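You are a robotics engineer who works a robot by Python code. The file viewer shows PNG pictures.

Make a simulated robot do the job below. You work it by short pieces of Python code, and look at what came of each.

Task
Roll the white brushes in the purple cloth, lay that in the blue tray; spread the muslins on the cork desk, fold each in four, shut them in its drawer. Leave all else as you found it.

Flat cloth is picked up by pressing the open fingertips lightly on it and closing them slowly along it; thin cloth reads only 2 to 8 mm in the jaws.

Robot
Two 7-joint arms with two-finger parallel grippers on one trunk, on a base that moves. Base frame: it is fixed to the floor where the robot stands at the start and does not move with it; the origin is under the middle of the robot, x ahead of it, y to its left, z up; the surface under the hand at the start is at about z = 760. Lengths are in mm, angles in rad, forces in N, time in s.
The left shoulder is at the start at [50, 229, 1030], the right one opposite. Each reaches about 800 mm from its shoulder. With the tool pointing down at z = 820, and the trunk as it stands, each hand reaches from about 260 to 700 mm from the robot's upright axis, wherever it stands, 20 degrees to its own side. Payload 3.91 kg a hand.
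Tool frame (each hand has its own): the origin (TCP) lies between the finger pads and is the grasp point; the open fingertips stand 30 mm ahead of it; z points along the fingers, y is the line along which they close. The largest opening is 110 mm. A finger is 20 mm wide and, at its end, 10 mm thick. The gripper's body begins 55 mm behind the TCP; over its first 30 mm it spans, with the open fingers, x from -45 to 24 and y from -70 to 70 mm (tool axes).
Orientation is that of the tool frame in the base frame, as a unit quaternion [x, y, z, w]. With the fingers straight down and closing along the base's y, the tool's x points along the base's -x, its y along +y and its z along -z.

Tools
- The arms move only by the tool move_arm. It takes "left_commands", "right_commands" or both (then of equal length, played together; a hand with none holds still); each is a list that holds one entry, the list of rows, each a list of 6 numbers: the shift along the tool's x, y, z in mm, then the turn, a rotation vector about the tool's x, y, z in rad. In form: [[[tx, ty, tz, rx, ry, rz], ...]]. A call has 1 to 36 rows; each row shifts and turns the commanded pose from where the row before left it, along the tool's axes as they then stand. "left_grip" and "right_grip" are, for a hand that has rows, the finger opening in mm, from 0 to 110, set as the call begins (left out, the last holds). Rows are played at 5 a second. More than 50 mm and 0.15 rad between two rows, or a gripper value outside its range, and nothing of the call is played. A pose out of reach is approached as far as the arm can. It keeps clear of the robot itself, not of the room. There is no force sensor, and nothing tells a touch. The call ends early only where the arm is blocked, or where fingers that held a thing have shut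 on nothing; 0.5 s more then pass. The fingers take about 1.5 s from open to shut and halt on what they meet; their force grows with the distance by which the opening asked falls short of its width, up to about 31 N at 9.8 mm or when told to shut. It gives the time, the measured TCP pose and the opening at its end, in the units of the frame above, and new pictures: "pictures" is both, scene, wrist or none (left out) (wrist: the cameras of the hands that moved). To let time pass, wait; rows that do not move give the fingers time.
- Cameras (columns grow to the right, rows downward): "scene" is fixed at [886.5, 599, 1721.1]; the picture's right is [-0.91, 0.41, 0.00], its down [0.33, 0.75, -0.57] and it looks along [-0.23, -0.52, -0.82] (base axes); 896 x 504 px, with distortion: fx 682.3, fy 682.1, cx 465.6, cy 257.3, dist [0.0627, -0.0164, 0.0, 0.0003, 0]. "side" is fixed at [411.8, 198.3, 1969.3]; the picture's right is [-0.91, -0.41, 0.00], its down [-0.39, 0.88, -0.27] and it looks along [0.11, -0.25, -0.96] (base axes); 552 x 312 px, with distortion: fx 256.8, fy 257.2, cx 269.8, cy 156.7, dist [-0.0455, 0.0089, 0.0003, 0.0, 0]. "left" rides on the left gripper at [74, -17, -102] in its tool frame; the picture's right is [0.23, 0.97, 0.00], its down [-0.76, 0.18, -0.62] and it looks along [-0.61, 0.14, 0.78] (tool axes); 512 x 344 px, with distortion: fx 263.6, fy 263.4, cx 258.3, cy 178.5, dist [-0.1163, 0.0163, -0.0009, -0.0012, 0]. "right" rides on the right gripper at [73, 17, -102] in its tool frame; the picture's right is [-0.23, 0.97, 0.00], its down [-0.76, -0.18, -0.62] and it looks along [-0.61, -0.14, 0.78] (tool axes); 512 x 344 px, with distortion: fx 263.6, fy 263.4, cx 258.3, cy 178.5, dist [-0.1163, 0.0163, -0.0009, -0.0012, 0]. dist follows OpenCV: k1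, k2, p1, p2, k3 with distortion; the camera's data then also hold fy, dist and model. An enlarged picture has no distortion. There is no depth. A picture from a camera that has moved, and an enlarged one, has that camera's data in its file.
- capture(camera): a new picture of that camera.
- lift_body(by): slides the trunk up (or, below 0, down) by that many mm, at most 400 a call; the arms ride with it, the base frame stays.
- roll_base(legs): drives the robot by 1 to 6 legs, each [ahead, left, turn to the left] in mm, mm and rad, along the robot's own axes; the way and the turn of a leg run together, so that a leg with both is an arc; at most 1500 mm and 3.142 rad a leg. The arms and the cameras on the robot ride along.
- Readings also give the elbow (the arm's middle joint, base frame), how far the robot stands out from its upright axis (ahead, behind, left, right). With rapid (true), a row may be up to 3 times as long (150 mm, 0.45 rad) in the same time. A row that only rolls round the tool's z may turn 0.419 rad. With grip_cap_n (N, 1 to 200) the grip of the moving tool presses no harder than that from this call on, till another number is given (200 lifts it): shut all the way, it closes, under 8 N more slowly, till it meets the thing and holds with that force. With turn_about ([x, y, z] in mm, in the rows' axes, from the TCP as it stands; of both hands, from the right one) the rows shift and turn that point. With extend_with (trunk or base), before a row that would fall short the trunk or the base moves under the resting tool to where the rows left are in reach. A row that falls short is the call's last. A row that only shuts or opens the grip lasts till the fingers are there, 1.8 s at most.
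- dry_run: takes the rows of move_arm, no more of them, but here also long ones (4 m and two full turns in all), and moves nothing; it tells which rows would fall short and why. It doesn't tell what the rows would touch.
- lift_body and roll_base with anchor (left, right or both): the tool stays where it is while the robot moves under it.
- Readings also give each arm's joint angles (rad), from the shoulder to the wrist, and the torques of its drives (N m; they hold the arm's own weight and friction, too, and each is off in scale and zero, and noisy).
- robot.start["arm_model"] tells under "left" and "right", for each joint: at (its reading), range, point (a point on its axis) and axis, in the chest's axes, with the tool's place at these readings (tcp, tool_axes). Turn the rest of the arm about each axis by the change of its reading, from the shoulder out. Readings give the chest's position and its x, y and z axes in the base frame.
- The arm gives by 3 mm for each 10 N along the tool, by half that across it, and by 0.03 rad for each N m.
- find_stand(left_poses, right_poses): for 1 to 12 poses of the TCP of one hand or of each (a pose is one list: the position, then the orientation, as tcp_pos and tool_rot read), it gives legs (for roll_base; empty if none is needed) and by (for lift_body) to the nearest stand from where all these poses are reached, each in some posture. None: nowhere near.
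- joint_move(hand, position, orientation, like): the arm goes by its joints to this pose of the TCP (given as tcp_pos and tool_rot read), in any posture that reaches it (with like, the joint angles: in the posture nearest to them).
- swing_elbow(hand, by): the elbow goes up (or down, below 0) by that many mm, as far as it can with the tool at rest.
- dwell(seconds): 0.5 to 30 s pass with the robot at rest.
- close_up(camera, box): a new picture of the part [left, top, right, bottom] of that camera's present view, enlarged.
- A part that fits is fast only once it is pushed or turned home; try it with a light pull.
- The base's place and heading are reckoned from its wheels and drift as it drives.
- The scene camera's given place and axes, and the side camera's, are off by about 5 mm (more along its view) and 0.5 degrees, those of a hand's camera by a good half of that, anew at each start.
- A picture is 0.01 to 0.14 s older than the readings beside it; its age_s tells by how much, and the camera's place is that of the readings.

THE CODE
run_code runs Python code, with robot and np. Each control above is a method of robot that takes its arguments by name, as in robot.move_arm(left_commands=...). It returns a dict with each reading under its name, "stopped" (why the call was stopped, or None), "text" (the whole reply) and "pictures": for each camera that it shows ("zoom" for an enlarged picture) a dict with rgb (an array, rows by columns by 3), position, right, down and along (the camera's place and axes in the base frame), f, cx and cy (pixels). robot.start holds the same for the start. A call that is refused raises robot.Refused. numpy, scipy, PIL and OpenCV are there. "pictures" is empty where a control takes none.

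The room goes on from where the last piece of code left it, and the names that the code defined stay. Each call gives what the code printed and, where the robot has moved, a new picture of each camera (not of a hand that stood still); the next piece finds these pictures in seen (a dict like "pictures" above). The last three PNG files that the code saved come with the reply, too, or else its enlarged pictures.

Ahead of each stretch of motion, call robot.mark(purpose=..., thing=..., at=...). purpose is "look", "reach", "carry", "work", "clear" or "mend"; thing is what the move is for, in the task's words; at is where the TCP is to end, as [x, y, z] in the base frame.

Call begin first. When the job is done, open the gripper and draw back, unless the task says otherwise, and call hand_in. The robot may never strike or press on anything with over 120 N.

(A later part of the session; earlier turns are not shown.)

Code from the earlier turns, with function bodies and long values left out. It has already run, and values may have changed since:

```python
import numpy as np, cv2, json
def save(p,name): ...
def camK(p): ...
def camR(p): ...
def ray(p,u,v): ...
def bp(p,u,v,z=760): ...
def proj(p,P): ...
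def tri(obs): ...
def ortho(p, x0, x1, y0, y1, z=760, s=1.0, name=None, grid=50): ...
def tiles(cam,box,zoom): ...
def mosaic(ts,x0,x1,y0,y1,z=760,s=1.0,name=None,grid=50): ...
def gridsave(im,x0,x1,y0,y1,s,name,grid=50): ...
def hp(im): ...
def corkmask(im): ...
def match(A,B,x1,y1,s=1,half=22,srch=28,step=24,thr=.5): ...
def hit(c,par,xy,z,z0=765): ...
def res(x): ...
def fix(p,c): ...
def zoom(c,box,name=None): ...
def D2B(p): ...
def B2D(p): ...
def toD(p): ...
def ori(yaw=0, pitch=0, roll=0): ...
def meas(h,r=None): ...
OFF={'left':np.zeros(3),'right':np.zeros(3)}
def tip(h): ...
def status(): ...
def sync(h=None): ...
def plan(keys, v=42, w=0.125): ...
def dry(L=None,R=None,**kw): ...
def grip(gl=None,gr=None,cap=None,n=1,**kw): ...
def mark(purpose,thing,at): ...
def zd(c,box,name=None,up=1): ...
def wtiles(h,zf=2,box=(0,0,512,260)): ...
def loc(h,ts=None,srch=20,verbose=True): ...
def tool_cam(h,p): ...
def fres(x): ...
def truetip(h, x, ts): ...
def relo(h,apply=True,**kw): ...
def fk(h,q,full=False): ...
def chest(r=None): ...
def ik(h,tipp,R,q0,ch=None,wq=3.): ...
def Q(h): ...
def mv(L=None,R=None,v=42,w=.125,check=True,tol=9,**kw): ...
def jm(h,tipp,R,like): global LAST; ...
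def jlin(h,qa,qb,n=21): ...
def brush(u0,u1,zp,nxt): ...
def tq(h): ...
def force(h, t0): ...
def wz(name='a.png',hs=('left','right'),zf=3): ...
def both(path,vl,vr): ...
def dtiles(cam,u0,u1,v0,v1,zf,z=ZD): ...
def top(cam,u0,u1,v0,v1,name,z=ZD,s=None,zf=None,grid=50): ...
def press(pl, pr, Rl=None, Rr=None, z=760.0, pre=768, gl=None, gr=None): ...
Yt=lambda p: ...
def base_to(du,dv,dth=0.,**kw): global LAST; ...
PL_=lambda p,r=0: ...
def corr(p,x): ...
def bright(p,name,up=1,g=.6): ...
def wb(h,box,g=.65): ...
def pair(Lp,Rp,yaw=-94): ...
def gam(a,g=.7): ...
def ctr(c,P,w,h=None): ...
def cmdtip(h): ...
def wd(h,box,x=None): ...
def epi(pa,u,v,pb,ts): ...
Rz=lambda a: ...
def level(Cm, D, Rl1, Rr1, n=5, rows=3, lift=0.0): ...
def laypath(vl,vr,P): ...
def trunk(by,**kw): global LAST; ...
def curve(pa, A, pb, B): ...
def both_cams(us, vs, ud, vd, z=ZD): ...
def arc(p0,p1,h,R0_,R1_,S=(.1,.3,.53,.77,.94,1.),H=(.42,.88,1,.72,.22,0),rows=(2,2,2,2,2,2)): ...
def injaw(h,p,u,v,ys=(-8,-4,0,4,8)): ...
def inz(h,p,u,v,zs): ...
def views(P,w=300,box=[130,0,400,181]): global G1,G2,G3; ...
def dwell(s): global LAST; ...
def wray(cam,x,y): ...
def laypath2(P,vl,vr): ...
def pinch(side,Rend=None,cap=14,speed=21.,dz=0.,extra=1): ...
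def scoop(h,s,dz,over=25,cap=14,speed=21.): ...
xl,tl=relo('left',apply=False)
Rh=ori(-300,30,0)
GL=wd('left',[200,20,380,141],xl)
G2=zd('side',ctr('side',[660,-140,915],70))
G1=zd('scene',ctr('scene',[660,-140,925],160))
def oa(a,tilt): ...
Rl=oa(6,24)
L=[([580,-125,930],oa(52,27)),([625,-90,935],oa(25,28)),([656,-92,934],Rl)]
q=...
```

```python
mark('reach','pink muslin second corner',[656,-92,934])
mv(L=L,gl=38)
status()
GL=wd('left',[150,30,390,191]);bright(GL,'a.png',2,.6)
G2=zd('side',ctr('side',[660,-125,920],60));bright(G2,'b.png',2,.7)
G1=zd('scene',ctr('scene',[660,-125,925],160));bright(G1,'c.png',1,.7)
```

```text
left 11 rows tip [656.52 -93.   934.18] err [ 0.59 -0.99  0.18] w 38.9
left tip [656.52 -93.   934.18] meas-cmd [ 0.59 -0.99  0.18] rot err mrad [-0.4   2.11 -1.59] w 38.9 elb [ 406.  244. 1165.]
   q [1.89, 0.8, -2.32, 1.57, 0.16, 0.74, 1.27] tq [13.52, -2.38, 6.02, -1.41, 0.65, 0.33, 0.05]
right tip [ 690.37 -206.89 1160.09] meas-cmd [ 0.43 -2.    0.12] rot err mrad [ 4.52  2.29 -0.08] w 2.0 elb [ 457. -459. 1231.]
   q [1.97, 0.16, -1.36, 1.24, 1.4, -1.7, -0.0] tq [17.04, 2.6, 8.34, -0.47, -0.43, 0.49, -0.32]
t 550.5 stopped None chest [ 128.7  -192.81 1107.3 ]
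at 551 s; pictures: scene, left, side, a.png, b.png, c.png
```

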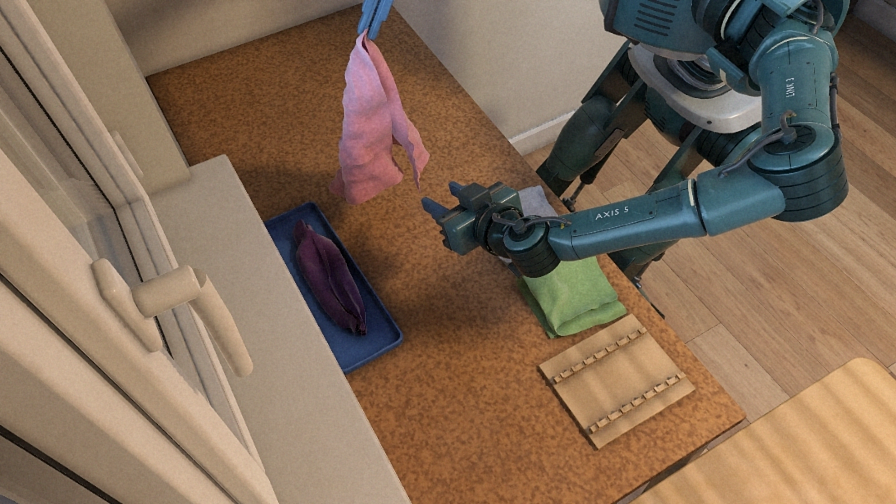

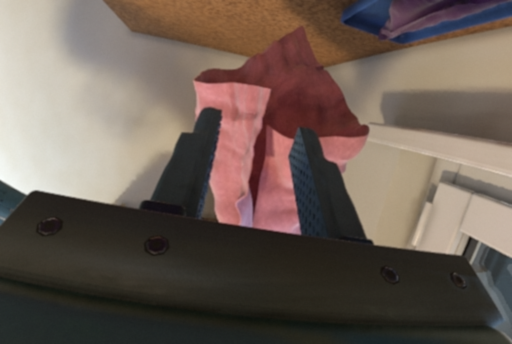

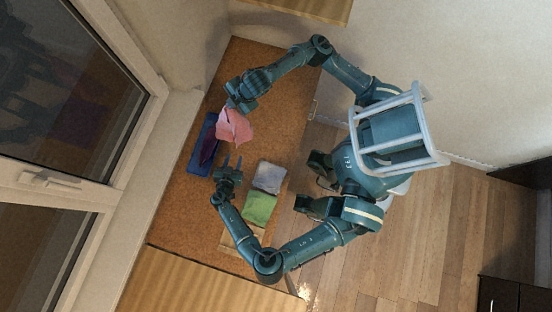

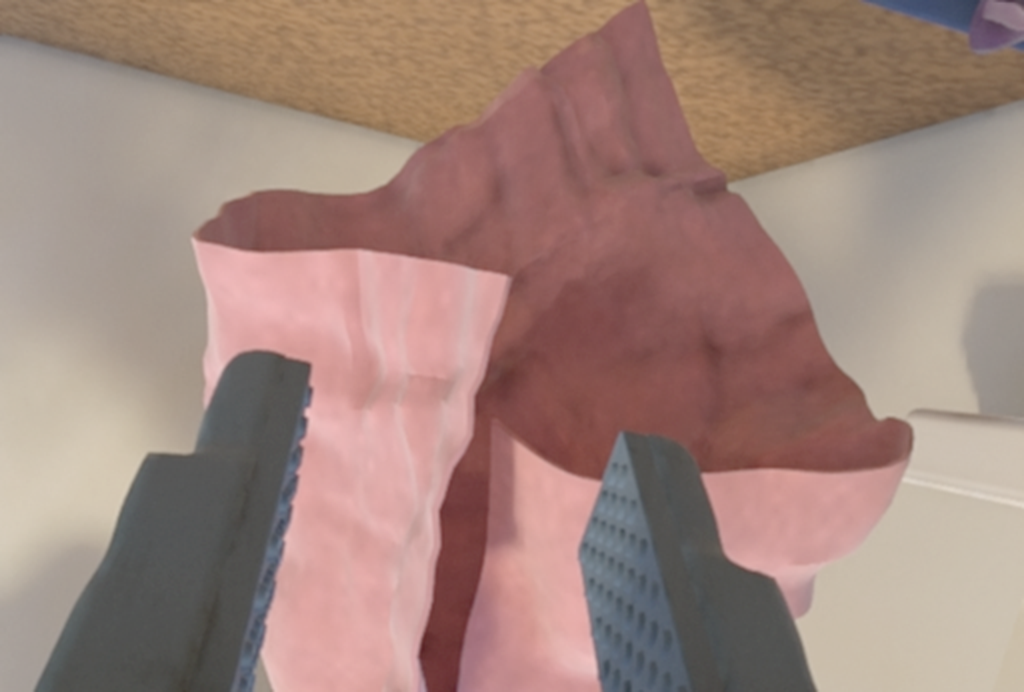

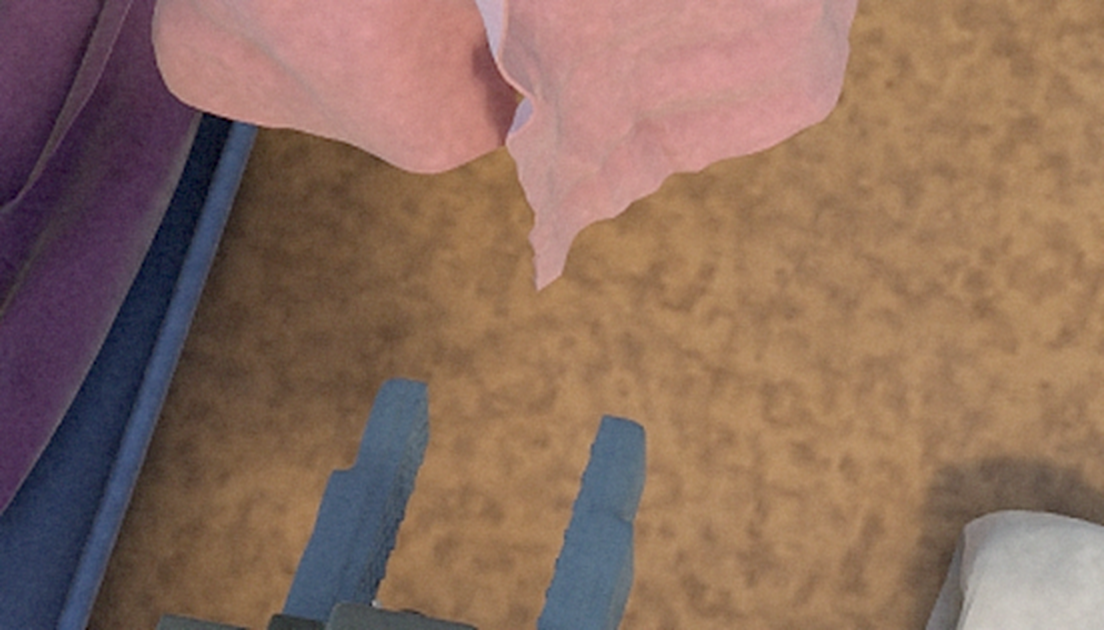

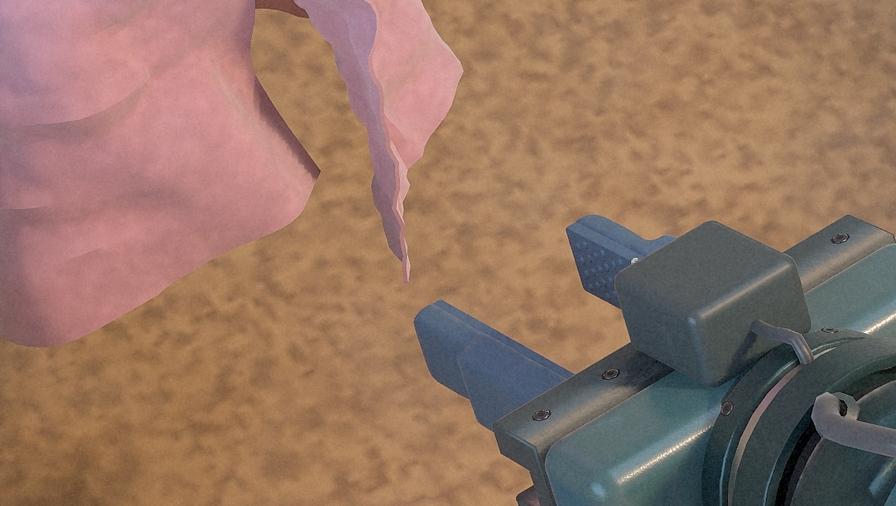

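```python
C,e=tri([(G1,407,283),(G2,539/2,291/2)]);print('corner',C,e)
R_=meas('left')[1];t=tip('left')
a,e1=tri([(G1,566,229),(G2,604/2,415/2)]);b,e2=tri([(G1,442,300),(G2,426/2,380/2)]);print(a,e1,b,e2)
print('expected',t+R_.apply([-10,-19.5,0]),t+R_.apply([-10,19.5,0]))
# with the wrist camera, in tool axes
r=ray(GL,510/2,276/2);o=np.array(GL['position'])
for s in np.arange(140,200,10):print(s,R_.inv().apply(o+s*r-(t-OFF['left'])).round(1))
print('fixed cams, tool axes',R_.inv().apply(C-(a+b)/2)+[-10,0,0])
```

```text
corner [ 669.79 -132.36  910.43] [array([0.7, 0.1]), array([ 0. , -0.3])]
[637.45 -99.18 947.25] [array([-0.1, -0.2]), array([0.2, 0.2])] [678.01 -94.13 948.36] [array([-1.7, -1.1]), array([0.6, 1.2])]
expected [637.56 -99.05 943.36] [676.35 -95.04 943.27]
140 [29.2 -0.6 -0. ]
150 [26.   0.6  9.4]
160 [22.9  1.8 18.8]
170 [19.8  3.1 28.2]
180 [16.6  4.3 37.6]
190 [13.5  5.5 47.1]
fixed cams, tool axes [ 9.18  8.4  48.77]
at 551 s; pictures: none, as the robot has not moved
```

```python
tg=cmdtip('left')+R_.apply([0,5.5,65]);print(tg)
mark('reach','pink muslin second corner',tg)
mv(L=[(cmdtip('left')+R_.apply([0,5.5,35]),Rl,2),(tg,Rl,2)])
GL=wd('left',[170,60,350,181]);bright(GL,'a.png',2,.6)
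G2=zd('side',ctr('side',[660,-140,920],50));bright(G2,'b.png',2,.7)
```

```text
[ 667.53 -150.51  907.56]
left 4 rows tip [ 668.07 -151.77  907.45] err [ 0.58 -1.26 -0.09] w 38.9
at 552 s; pictures: scene, left, side, a.png, b.png
```

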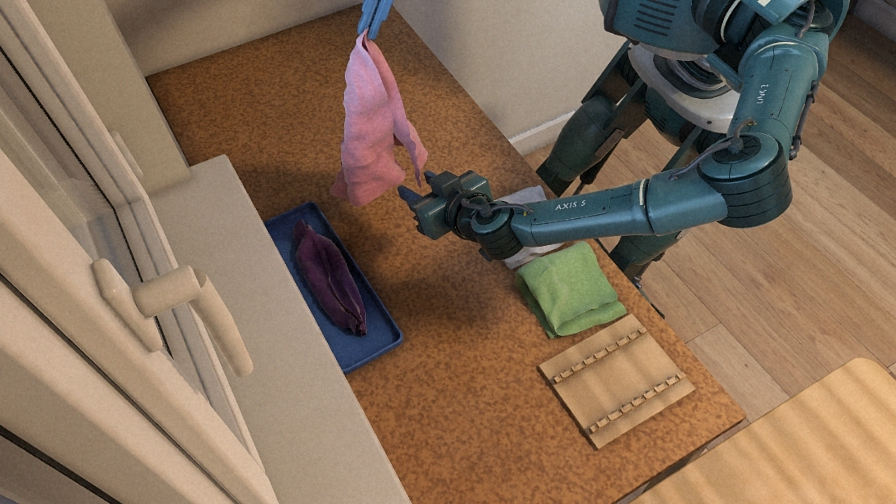

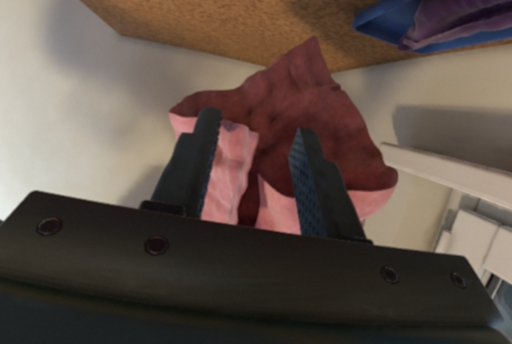

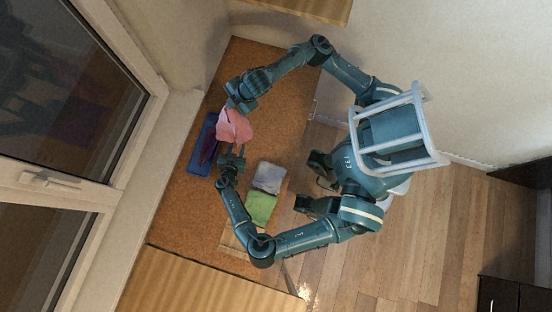

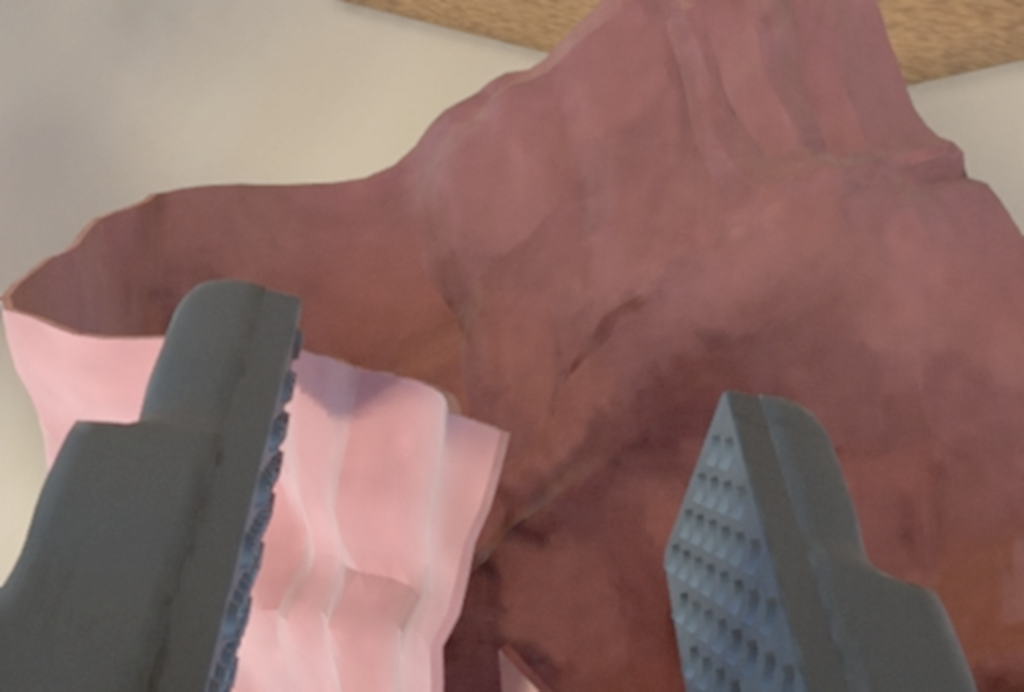

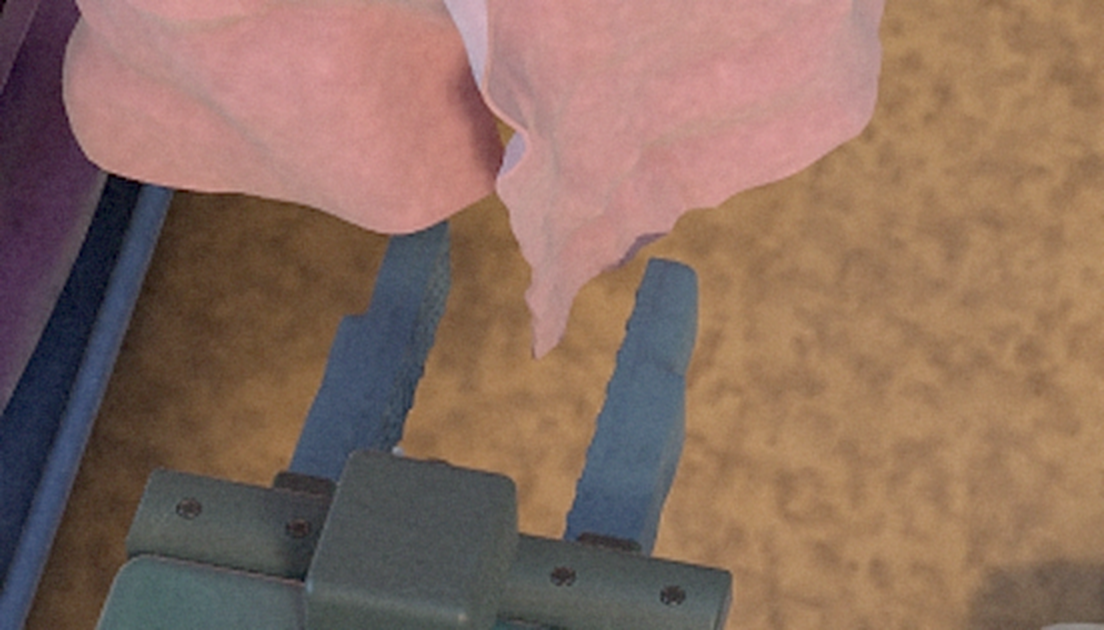

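```python
R_=meas('left')[1];t=tip('left')
r=ray(GL,508/2,433/2);o=np.array(GL['position'])
for s in np.arange(115,150,5):print(s,R_.inv().apply(o+s*r-(t-OFF['left'])).round(1))
r=ray(GL,300/2,352/2)
for s in np.arange(140,175,10):print('edge',s,R_.inv().apply(o+s*r-(t-OFF['left'])).round(1))
mark('carry','pink muslin',t)
mv(L=[(cmdtip('left')+R_.apply([0,-2,-1]),Rl,4),(None,None,5)],gl=0,cap=14)
GL=wd('left',[170,60,350,181]);bright(GL,'a.png',2,.6)
G2=zd('side',ctr('side',[660,-140,920],50));bright(G2,'b.png',2,.7)
```

```text
115 [ 19.1  -4.7 -31.1]
120 [ 16.8  -4.1 -26.8]
125 [ 14.4  -3.5 -22.4]
130 [ 12.1  -3.  -18. ]
135 [  9.7  -2.4 -13.7]
140 [ 7.3 -1.8 -9.3]
145 [ 5.  -1.2 -4.9]
edge 140 [  9.9 -22.5  -7. ]
edge 150 [  5.4 -22.8   2. ]
edge 160 [  0.9 -23.1  10.9]
edge 170 [ -3.6 -23.5  19.8]
left 9 rows tip [ 666.32 -150.98  907.28] err [ 0.94 -1.17 -0.7 ] w 2.0
at 556 s; pictures: scene, left, side, a.png, b.png
```

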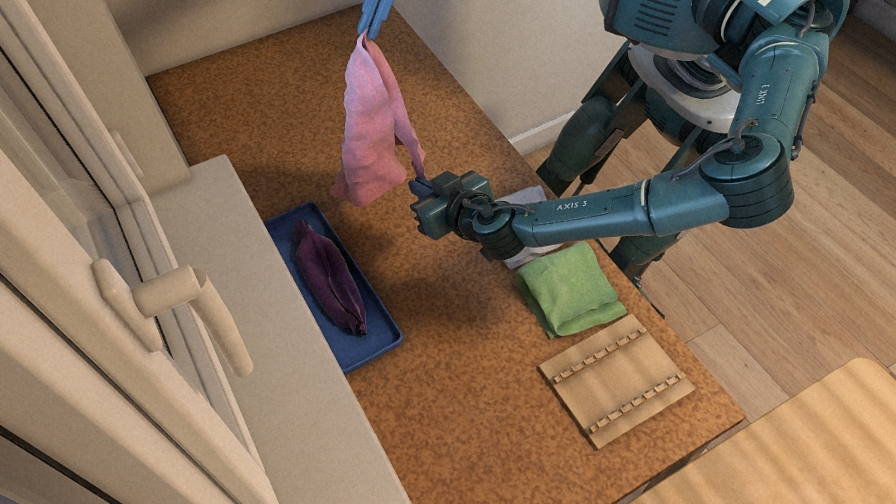

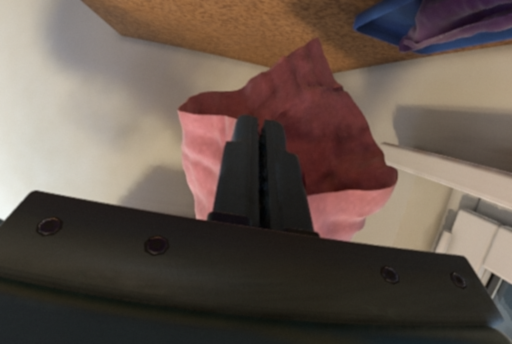

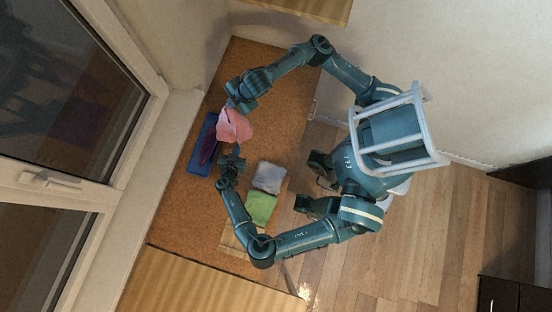

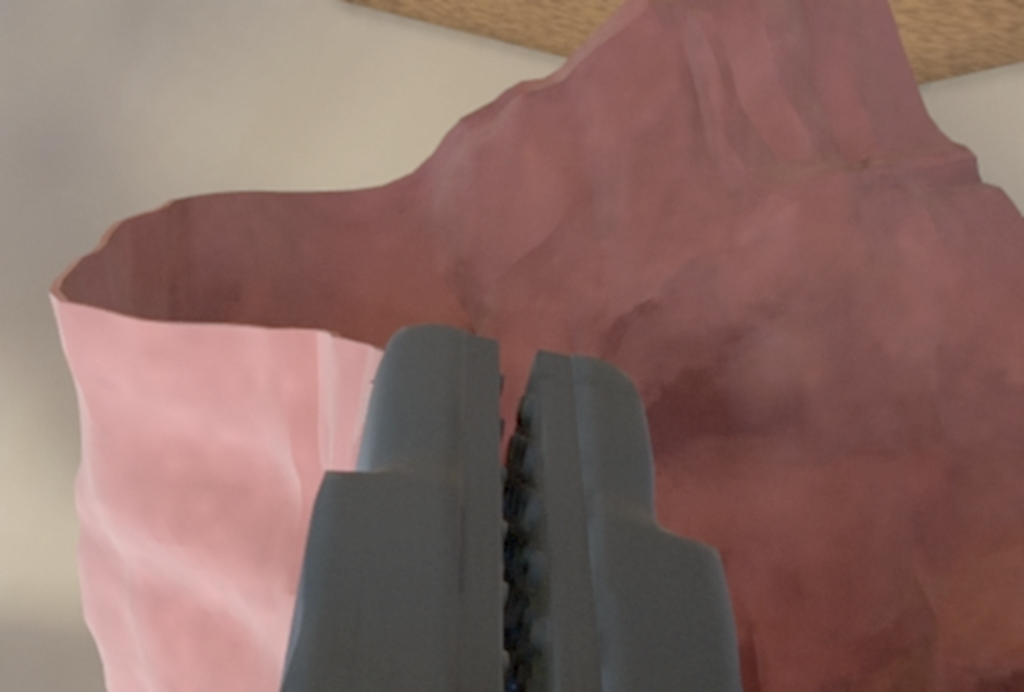

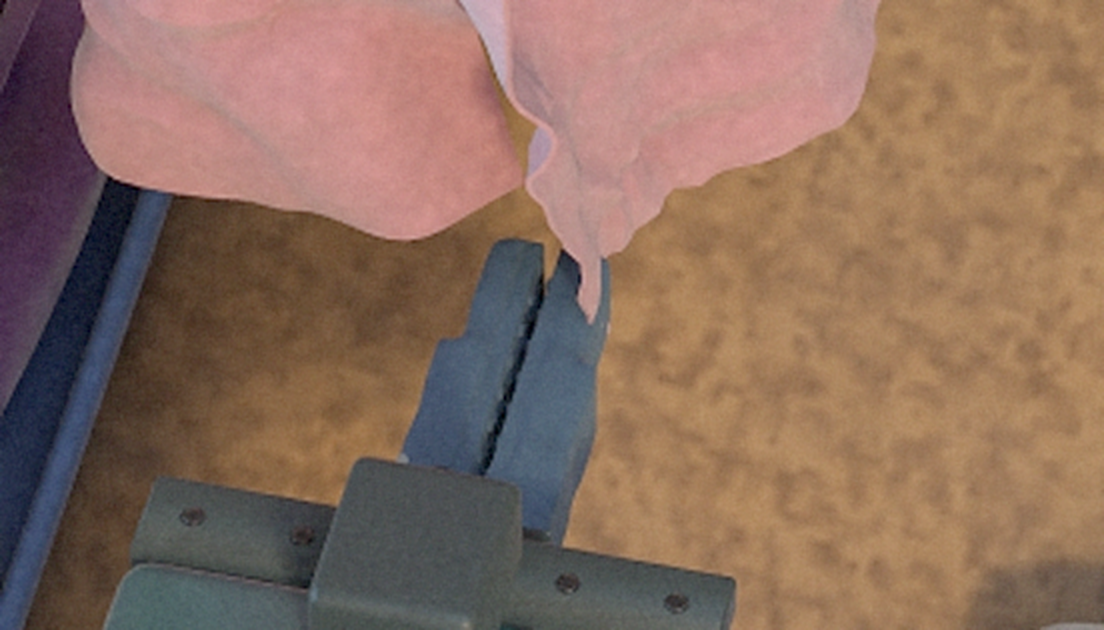

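```python
Rl=oa(-14,24)
mark('mend','pink muslin second corner',[672,-112,924])
mv(L=[([668,-122,920],oa(0,24),3)])
mv(L=[([672,-110,925],Rl,4)],gl=34)
dwell(2)
GL=wd('left',[150,30,390,191]);bright(GL,'a.png',2,.6)
G2=zd('side',ctr('side',[660,-135,920],50));bright(G2,'b.png',2,.7)
G1=zd('scene',ctr('scene',[660,-135,925],160));bright(G1,'c.png',1,.7)
status()
```

```text
left 3 rows tip [ 668.71 -121.93  920.68] err [0.76 0.07 0.68] w 2.0
left 4 rows tip [ 672.68 -110.76  924.56] err [ 0.87 -0.76 -0.52] w 34.0
left tip [ 672.87 -110.7   924.59] meas-cmd [ 0.98 -0.68 -0.52] rot err mrad [-3.47  3.46 -2.52] w 34.0 elb [ 457.  178. 1130.]
   q [1.7, 0.55, -2.19, 1.09, 0.06, 1.24, 1.24] tq [15.38, -0.73, 5.45, -1.69, 0.78, 0.27, 0.03]
right tip [ 690.56 -206.9  1159.98] meas-cmd [ 0.63 -2.03  0.02] rot err mrad [4.09 2.58 1.53] w 2.0 elb [ 457. -459. 1231.]
   q [1.97, 0.16, -1.36, 1.24, 1.4, -1.7, -0.0] tq [16.76, 2.31, 8.31, -0.62, -0.39, 0.48, -0.3]
t 561.2 stopped None chest [ 128.9  -192.83 1107.  ]
at 562 s; pictures: scene, left, side, a.png, b.png, c.png
```

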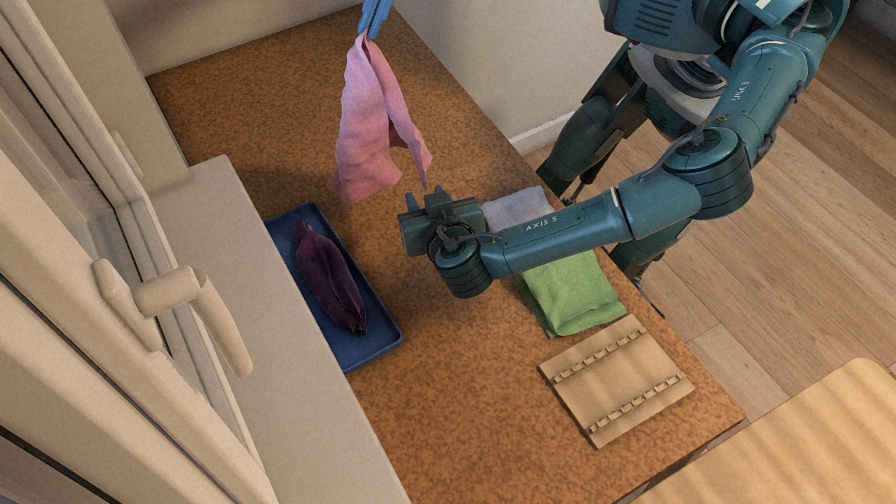

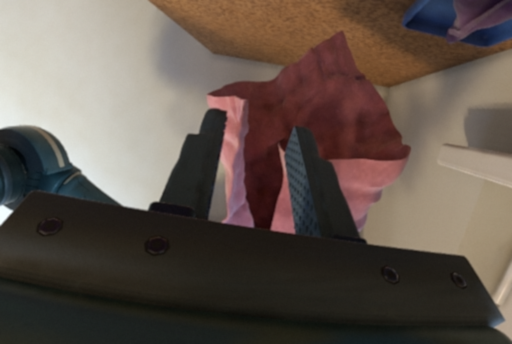

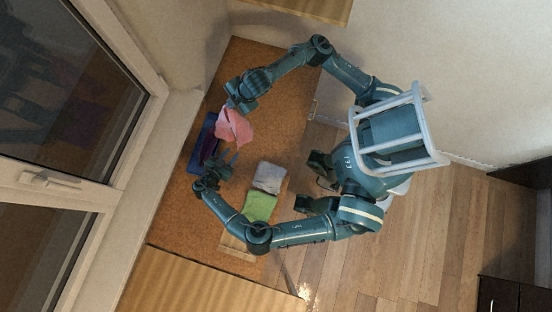

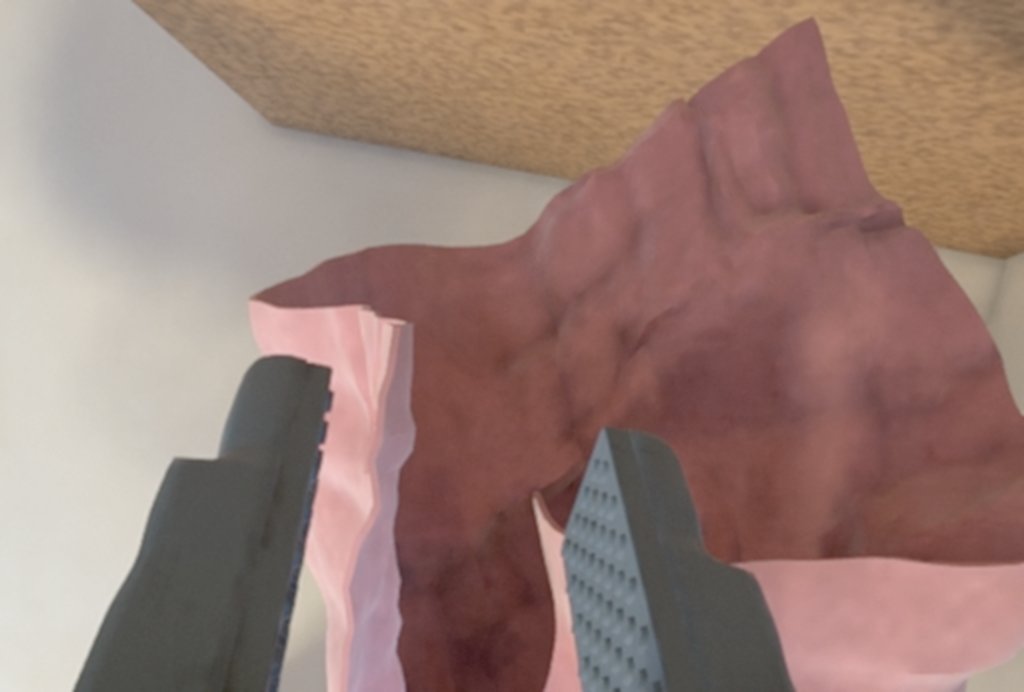

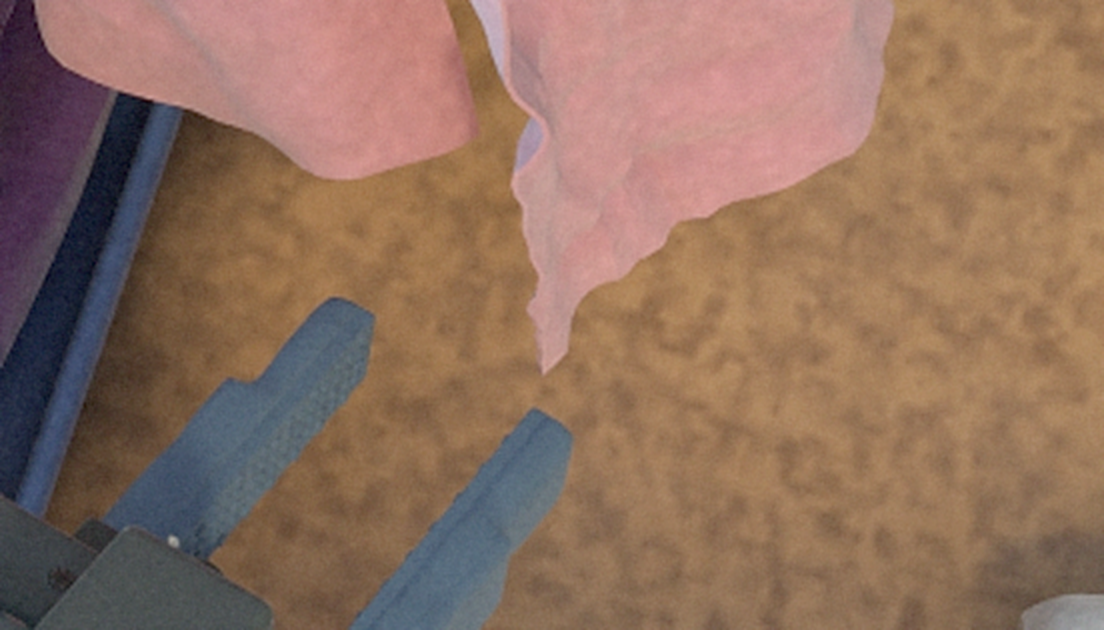

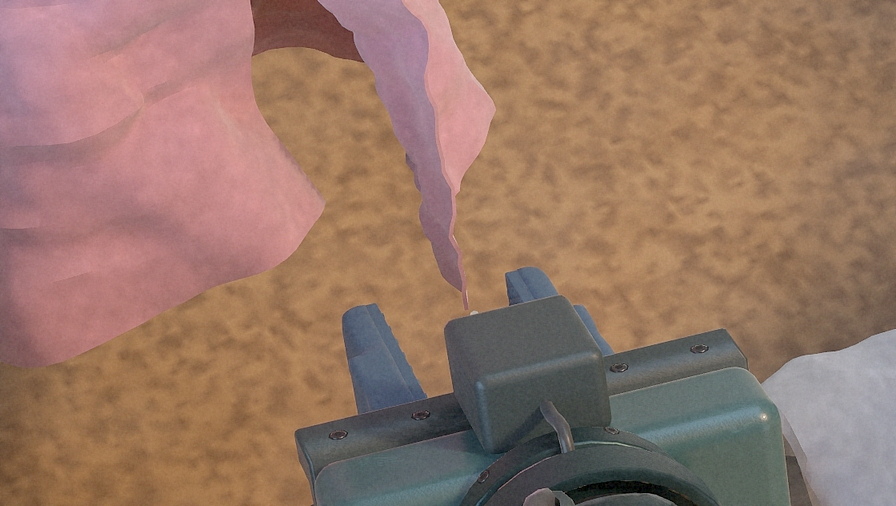

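```python
C,e=tri([(G1,467,309),(G2,543/2,374/2)]);print('corner',C,e)
R_=meas('left')[1];t=tip('left')
a,e1=tri([(G1,505,274),(G2,535/2,408/2)]);b,e2=tri([(G1,375,304),(G2,372/2,316/2)]);print(a,e1,b,e2)
print('expected',t+R_.apply([-10,-17,0]),t+R_.apply([-10,17,0]))
r=ray(GL,397/2,322/2);o=np.array(GL['position'])
for s in np.arange(140,200,10):print(s,R_.inv().apply(o+s*r-(t-OFF['left'])).round(1))
print('fixed cams, tool axes',R_.inv().apply(C-(a+b)/2)+[-10,0,0])
# wrist + side with the wrist camera shifted by the measured tip offset
GLs=dict(GL);GLs['position']=np.array(GL['position'])+OFF['left']+((a+b)/2-(t+R_.apply([-10,0,0])))
X,e=tri([(GLs,397/2,322/2),(G2,543/2,374/2)]);print(X,e,R_.inv().apply(X-(a+b)/2)+[-10,0,0])
for pw,ps in(((365,307),(665,245)),((252,300),(860,150))):
    X,e=tri([(GLs,pw[0]/2,pw[1]/2),(G2,ps[0]/2,ps[1]/2)]);print(X,e,R_.inv().apply(X-(a+b)/2)+[-10,0,0])
```

```text
corner [ 660.43 -124.54  913.66] [array([ 0.4, -0.1]), array([ 0.1, -0. ])]
[ 654.42 -111.52  937.85] [array([0.6, 0.1]), array([ 0.1, -0.3])] [ 689.84 -118.92  939.42] [array([ 0.2, -0.1]), array([0.2, 0.1])]
expected [ 655.42 -110.46  933.79] [ 688.39 -118.77  933.7 ]
140 [ 20.7 -13.4  -1.6]
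150 [ 17.  -13.1   7.7]
160 [ 13.2 -12.8  16.9]
170 [  9.5 -12.5  26.2]
180 [  5.8 -12.2  35.5]
190 [  2.  -11.9  44.7]
fixed cams, tool axes [ 8.09 -9.   20.96]
[ 658.82 -124.58  910.95] [array([6.5, 3.5]), array([4.9, 3.1])] [ 10.4  -10.55  22.45]
[ 645.29 -157.56  908.53] [array([5.5, 3. ]), array([4.8, 3.3])] [ -1.59 -15.61  55.73]
[ 614.09 -186.85  911.04] [array([6. , 3.2]), array([5.4, 4.5])] [-18.35 -38.71  87.71]
at 562 s; pictures: none, as the robot has not moved
```

```python
c0=cmdtip('left');tg=c0+R_.apply([-2,-10,44]);print(tg)
mark('reach','pink muslin second corner',tg)
mv(L=[(c0+R_.apply([-1,-9,10]),Rl,2),(tg,Rl,3)])
GL=wd('left',[170,60,350,181]);bright(GL,'a.png',2,.6)
G2=zd('side',ctr('side',[660,-135,920],50));bright(G2,'b.png',2,.7)
```

```text
[ 652.23 -147.38  909.13]
left 5 rows tip [ 652.67 -148.46  908.59] err [ 0.55 -1.05 -0.65] w 34.0
at 563 s; pictures: scene, left, side, a.png, b.png
```

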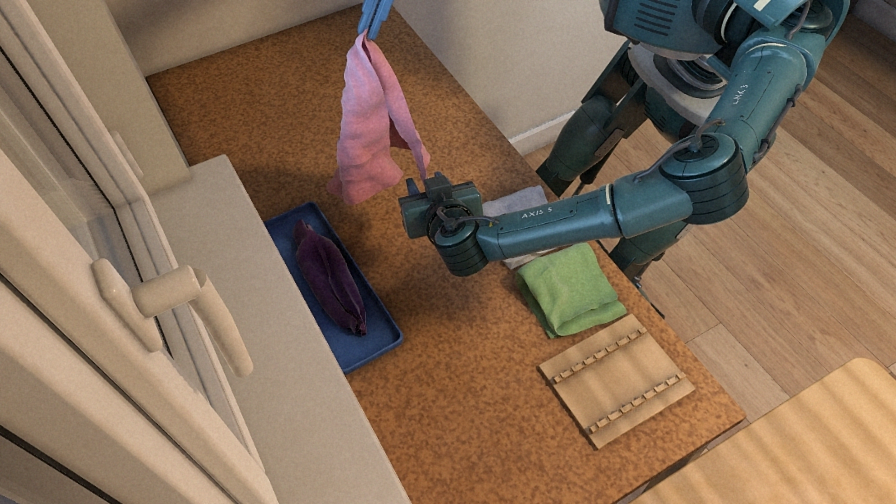

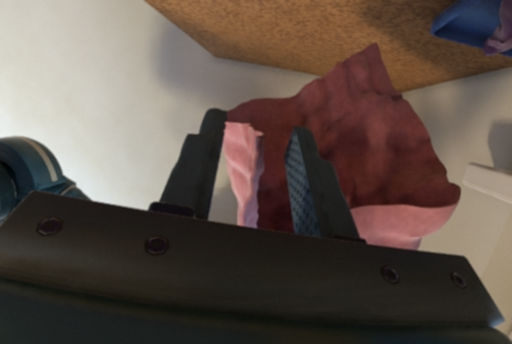

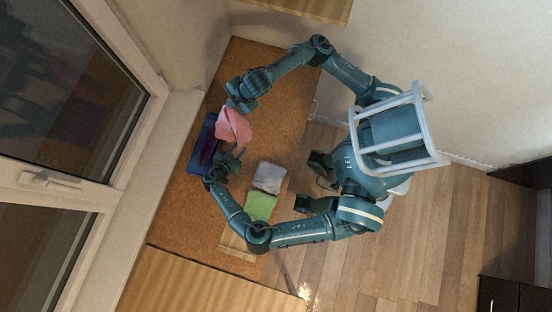

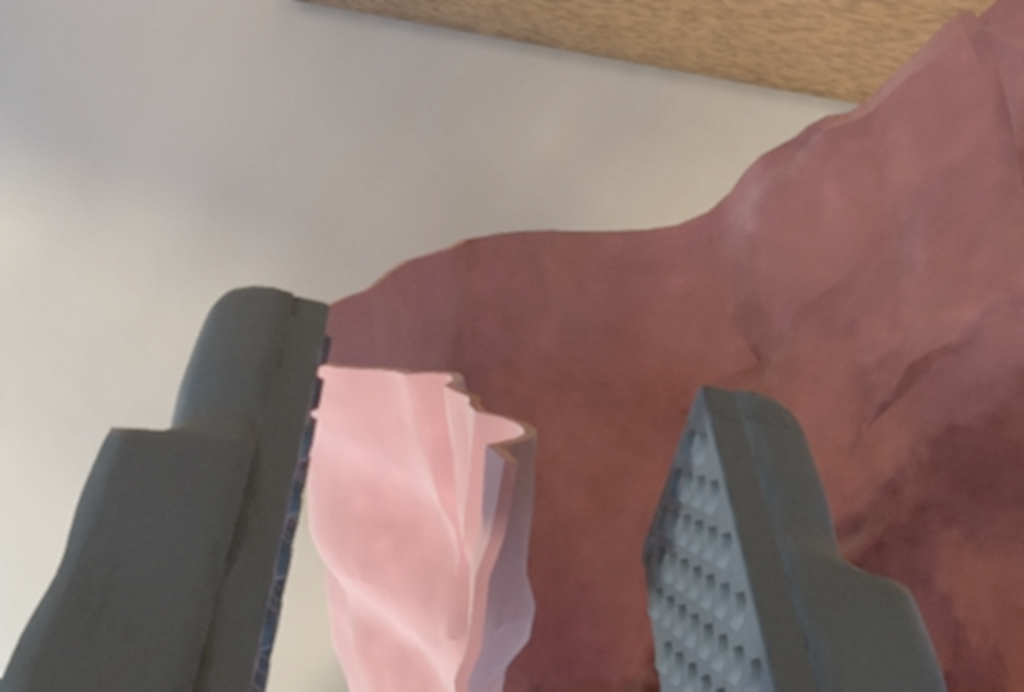

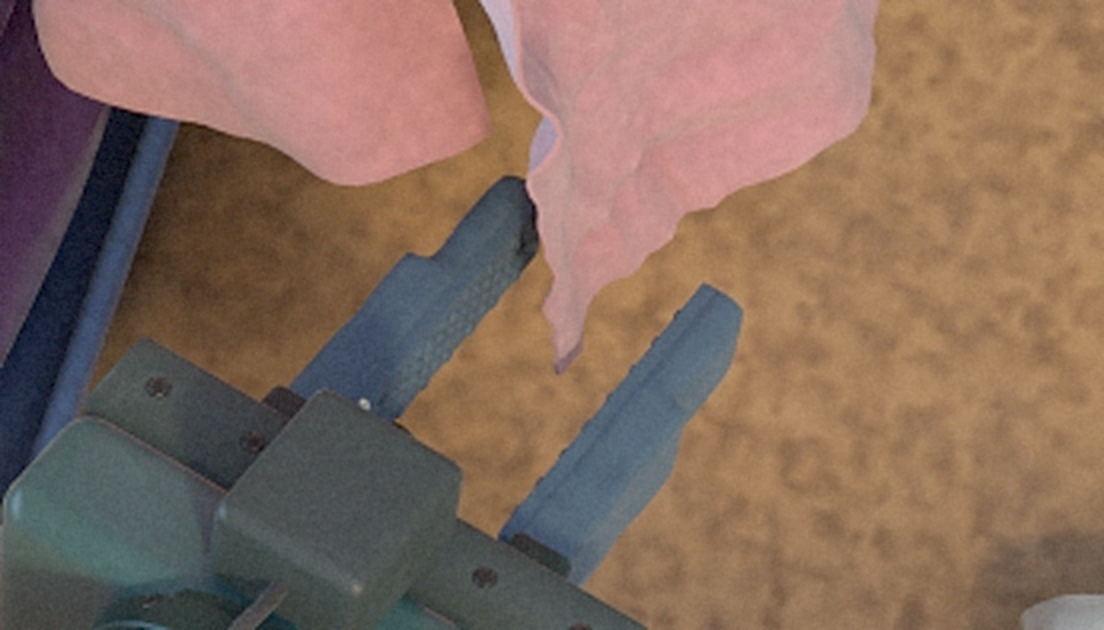

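```python
mark('carry','pink muslin',tip('left'))
mv(L=[(cmdtip('left')+R_.apply([-1,-2,0]),Rl,3),(None,None,5)],gl=0,cap=14)
GL=wd('left',[170,60,350,181]);bright(GL,'a.png',2,.6)
G2=zd('side',ctr('side',[660,-135,920],50));bright(G2,'b.png',2,.7)
print(np.linalg.norm(tip('left')-tip('right')))
```

```text
left 8 rows tip [ 650.61 -147.92  909.99] err [ 0.53 -0.62 -0.17] w 2.0
259.94300009655194
at 565 s; pictures: scene, left, side, a.png, b.png
```

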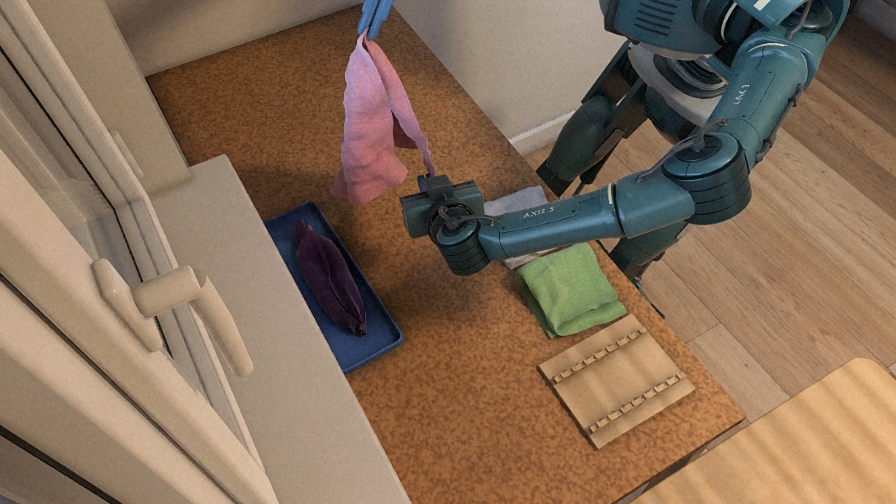

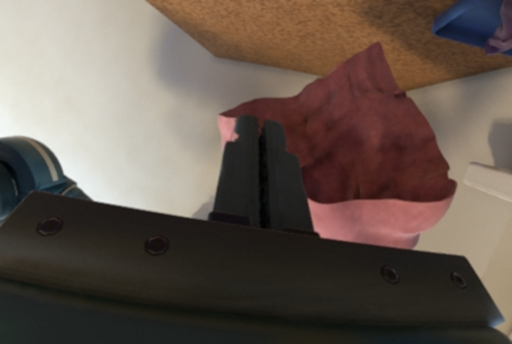

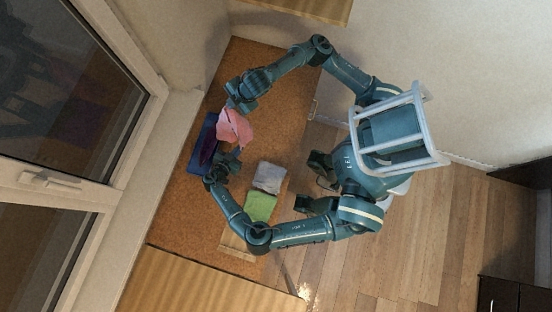

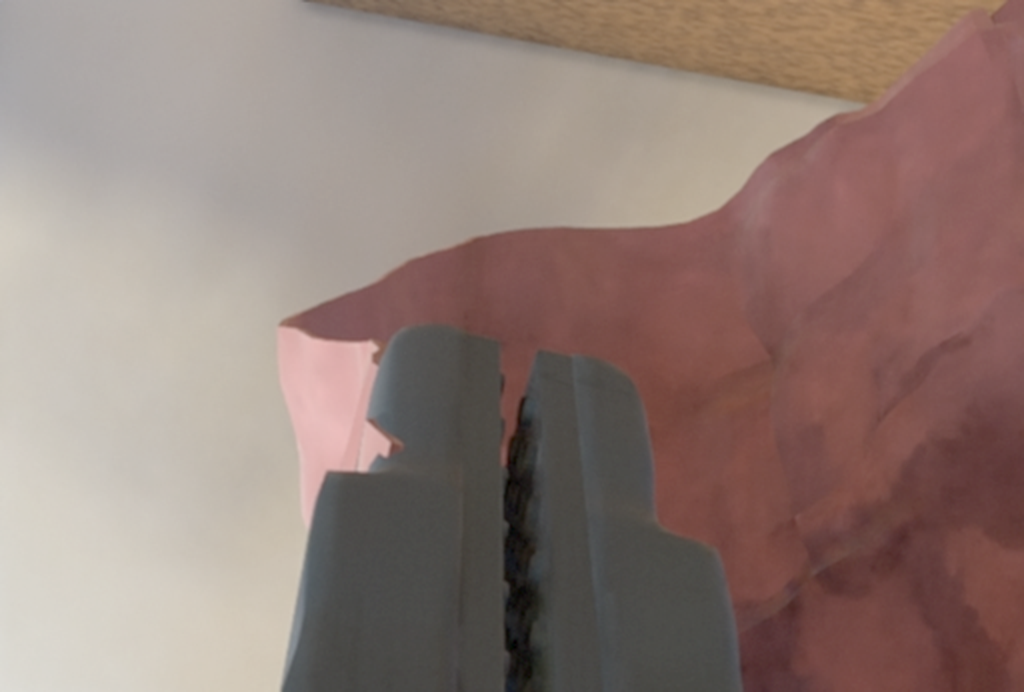

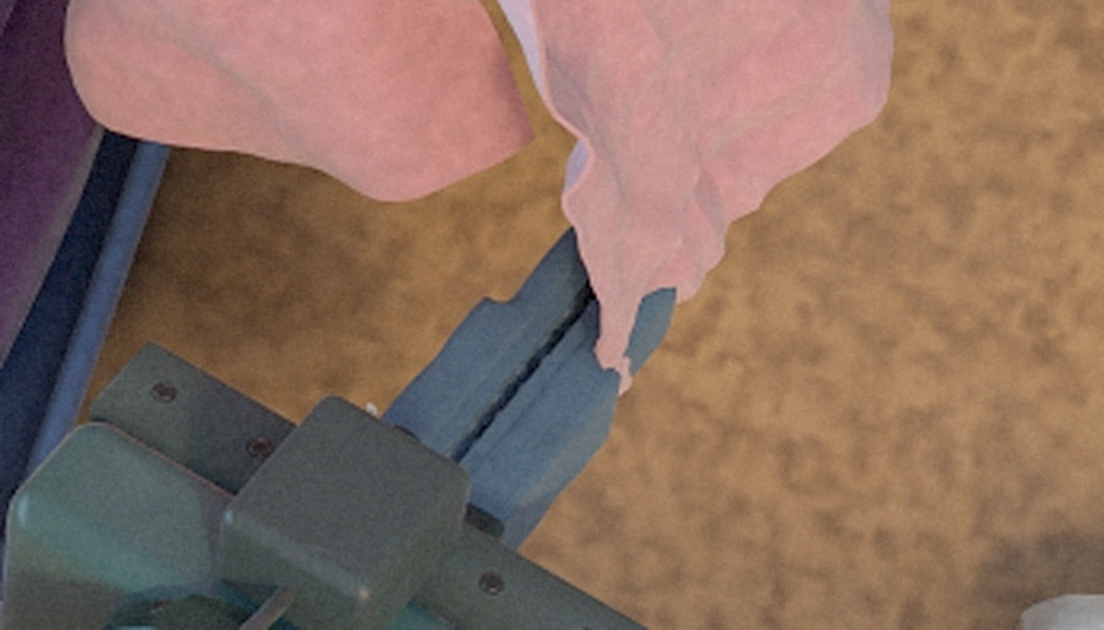

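```python
mv(L=[([655,-120,935],oa(-4,26),4)])
GL=wd('left',[150,30,390,191]);bright(GL,'a.png',2,.6)
G2=zd('side',ctr('side',[660,-135,930],50));bright(G2,'b.png',2,.7)
G1=zd('scene',ctr('scene',[660,-135,945],160));bright(G1,'c.png',1,.7)
```

```text
left 4 rows tip [ 655.48 -121.47  935.4 ] err [ 0.6  -1.45  0.33] w 2.0
at 569 s; pictures: scene, left, side, a.png, b.png, c.png
```

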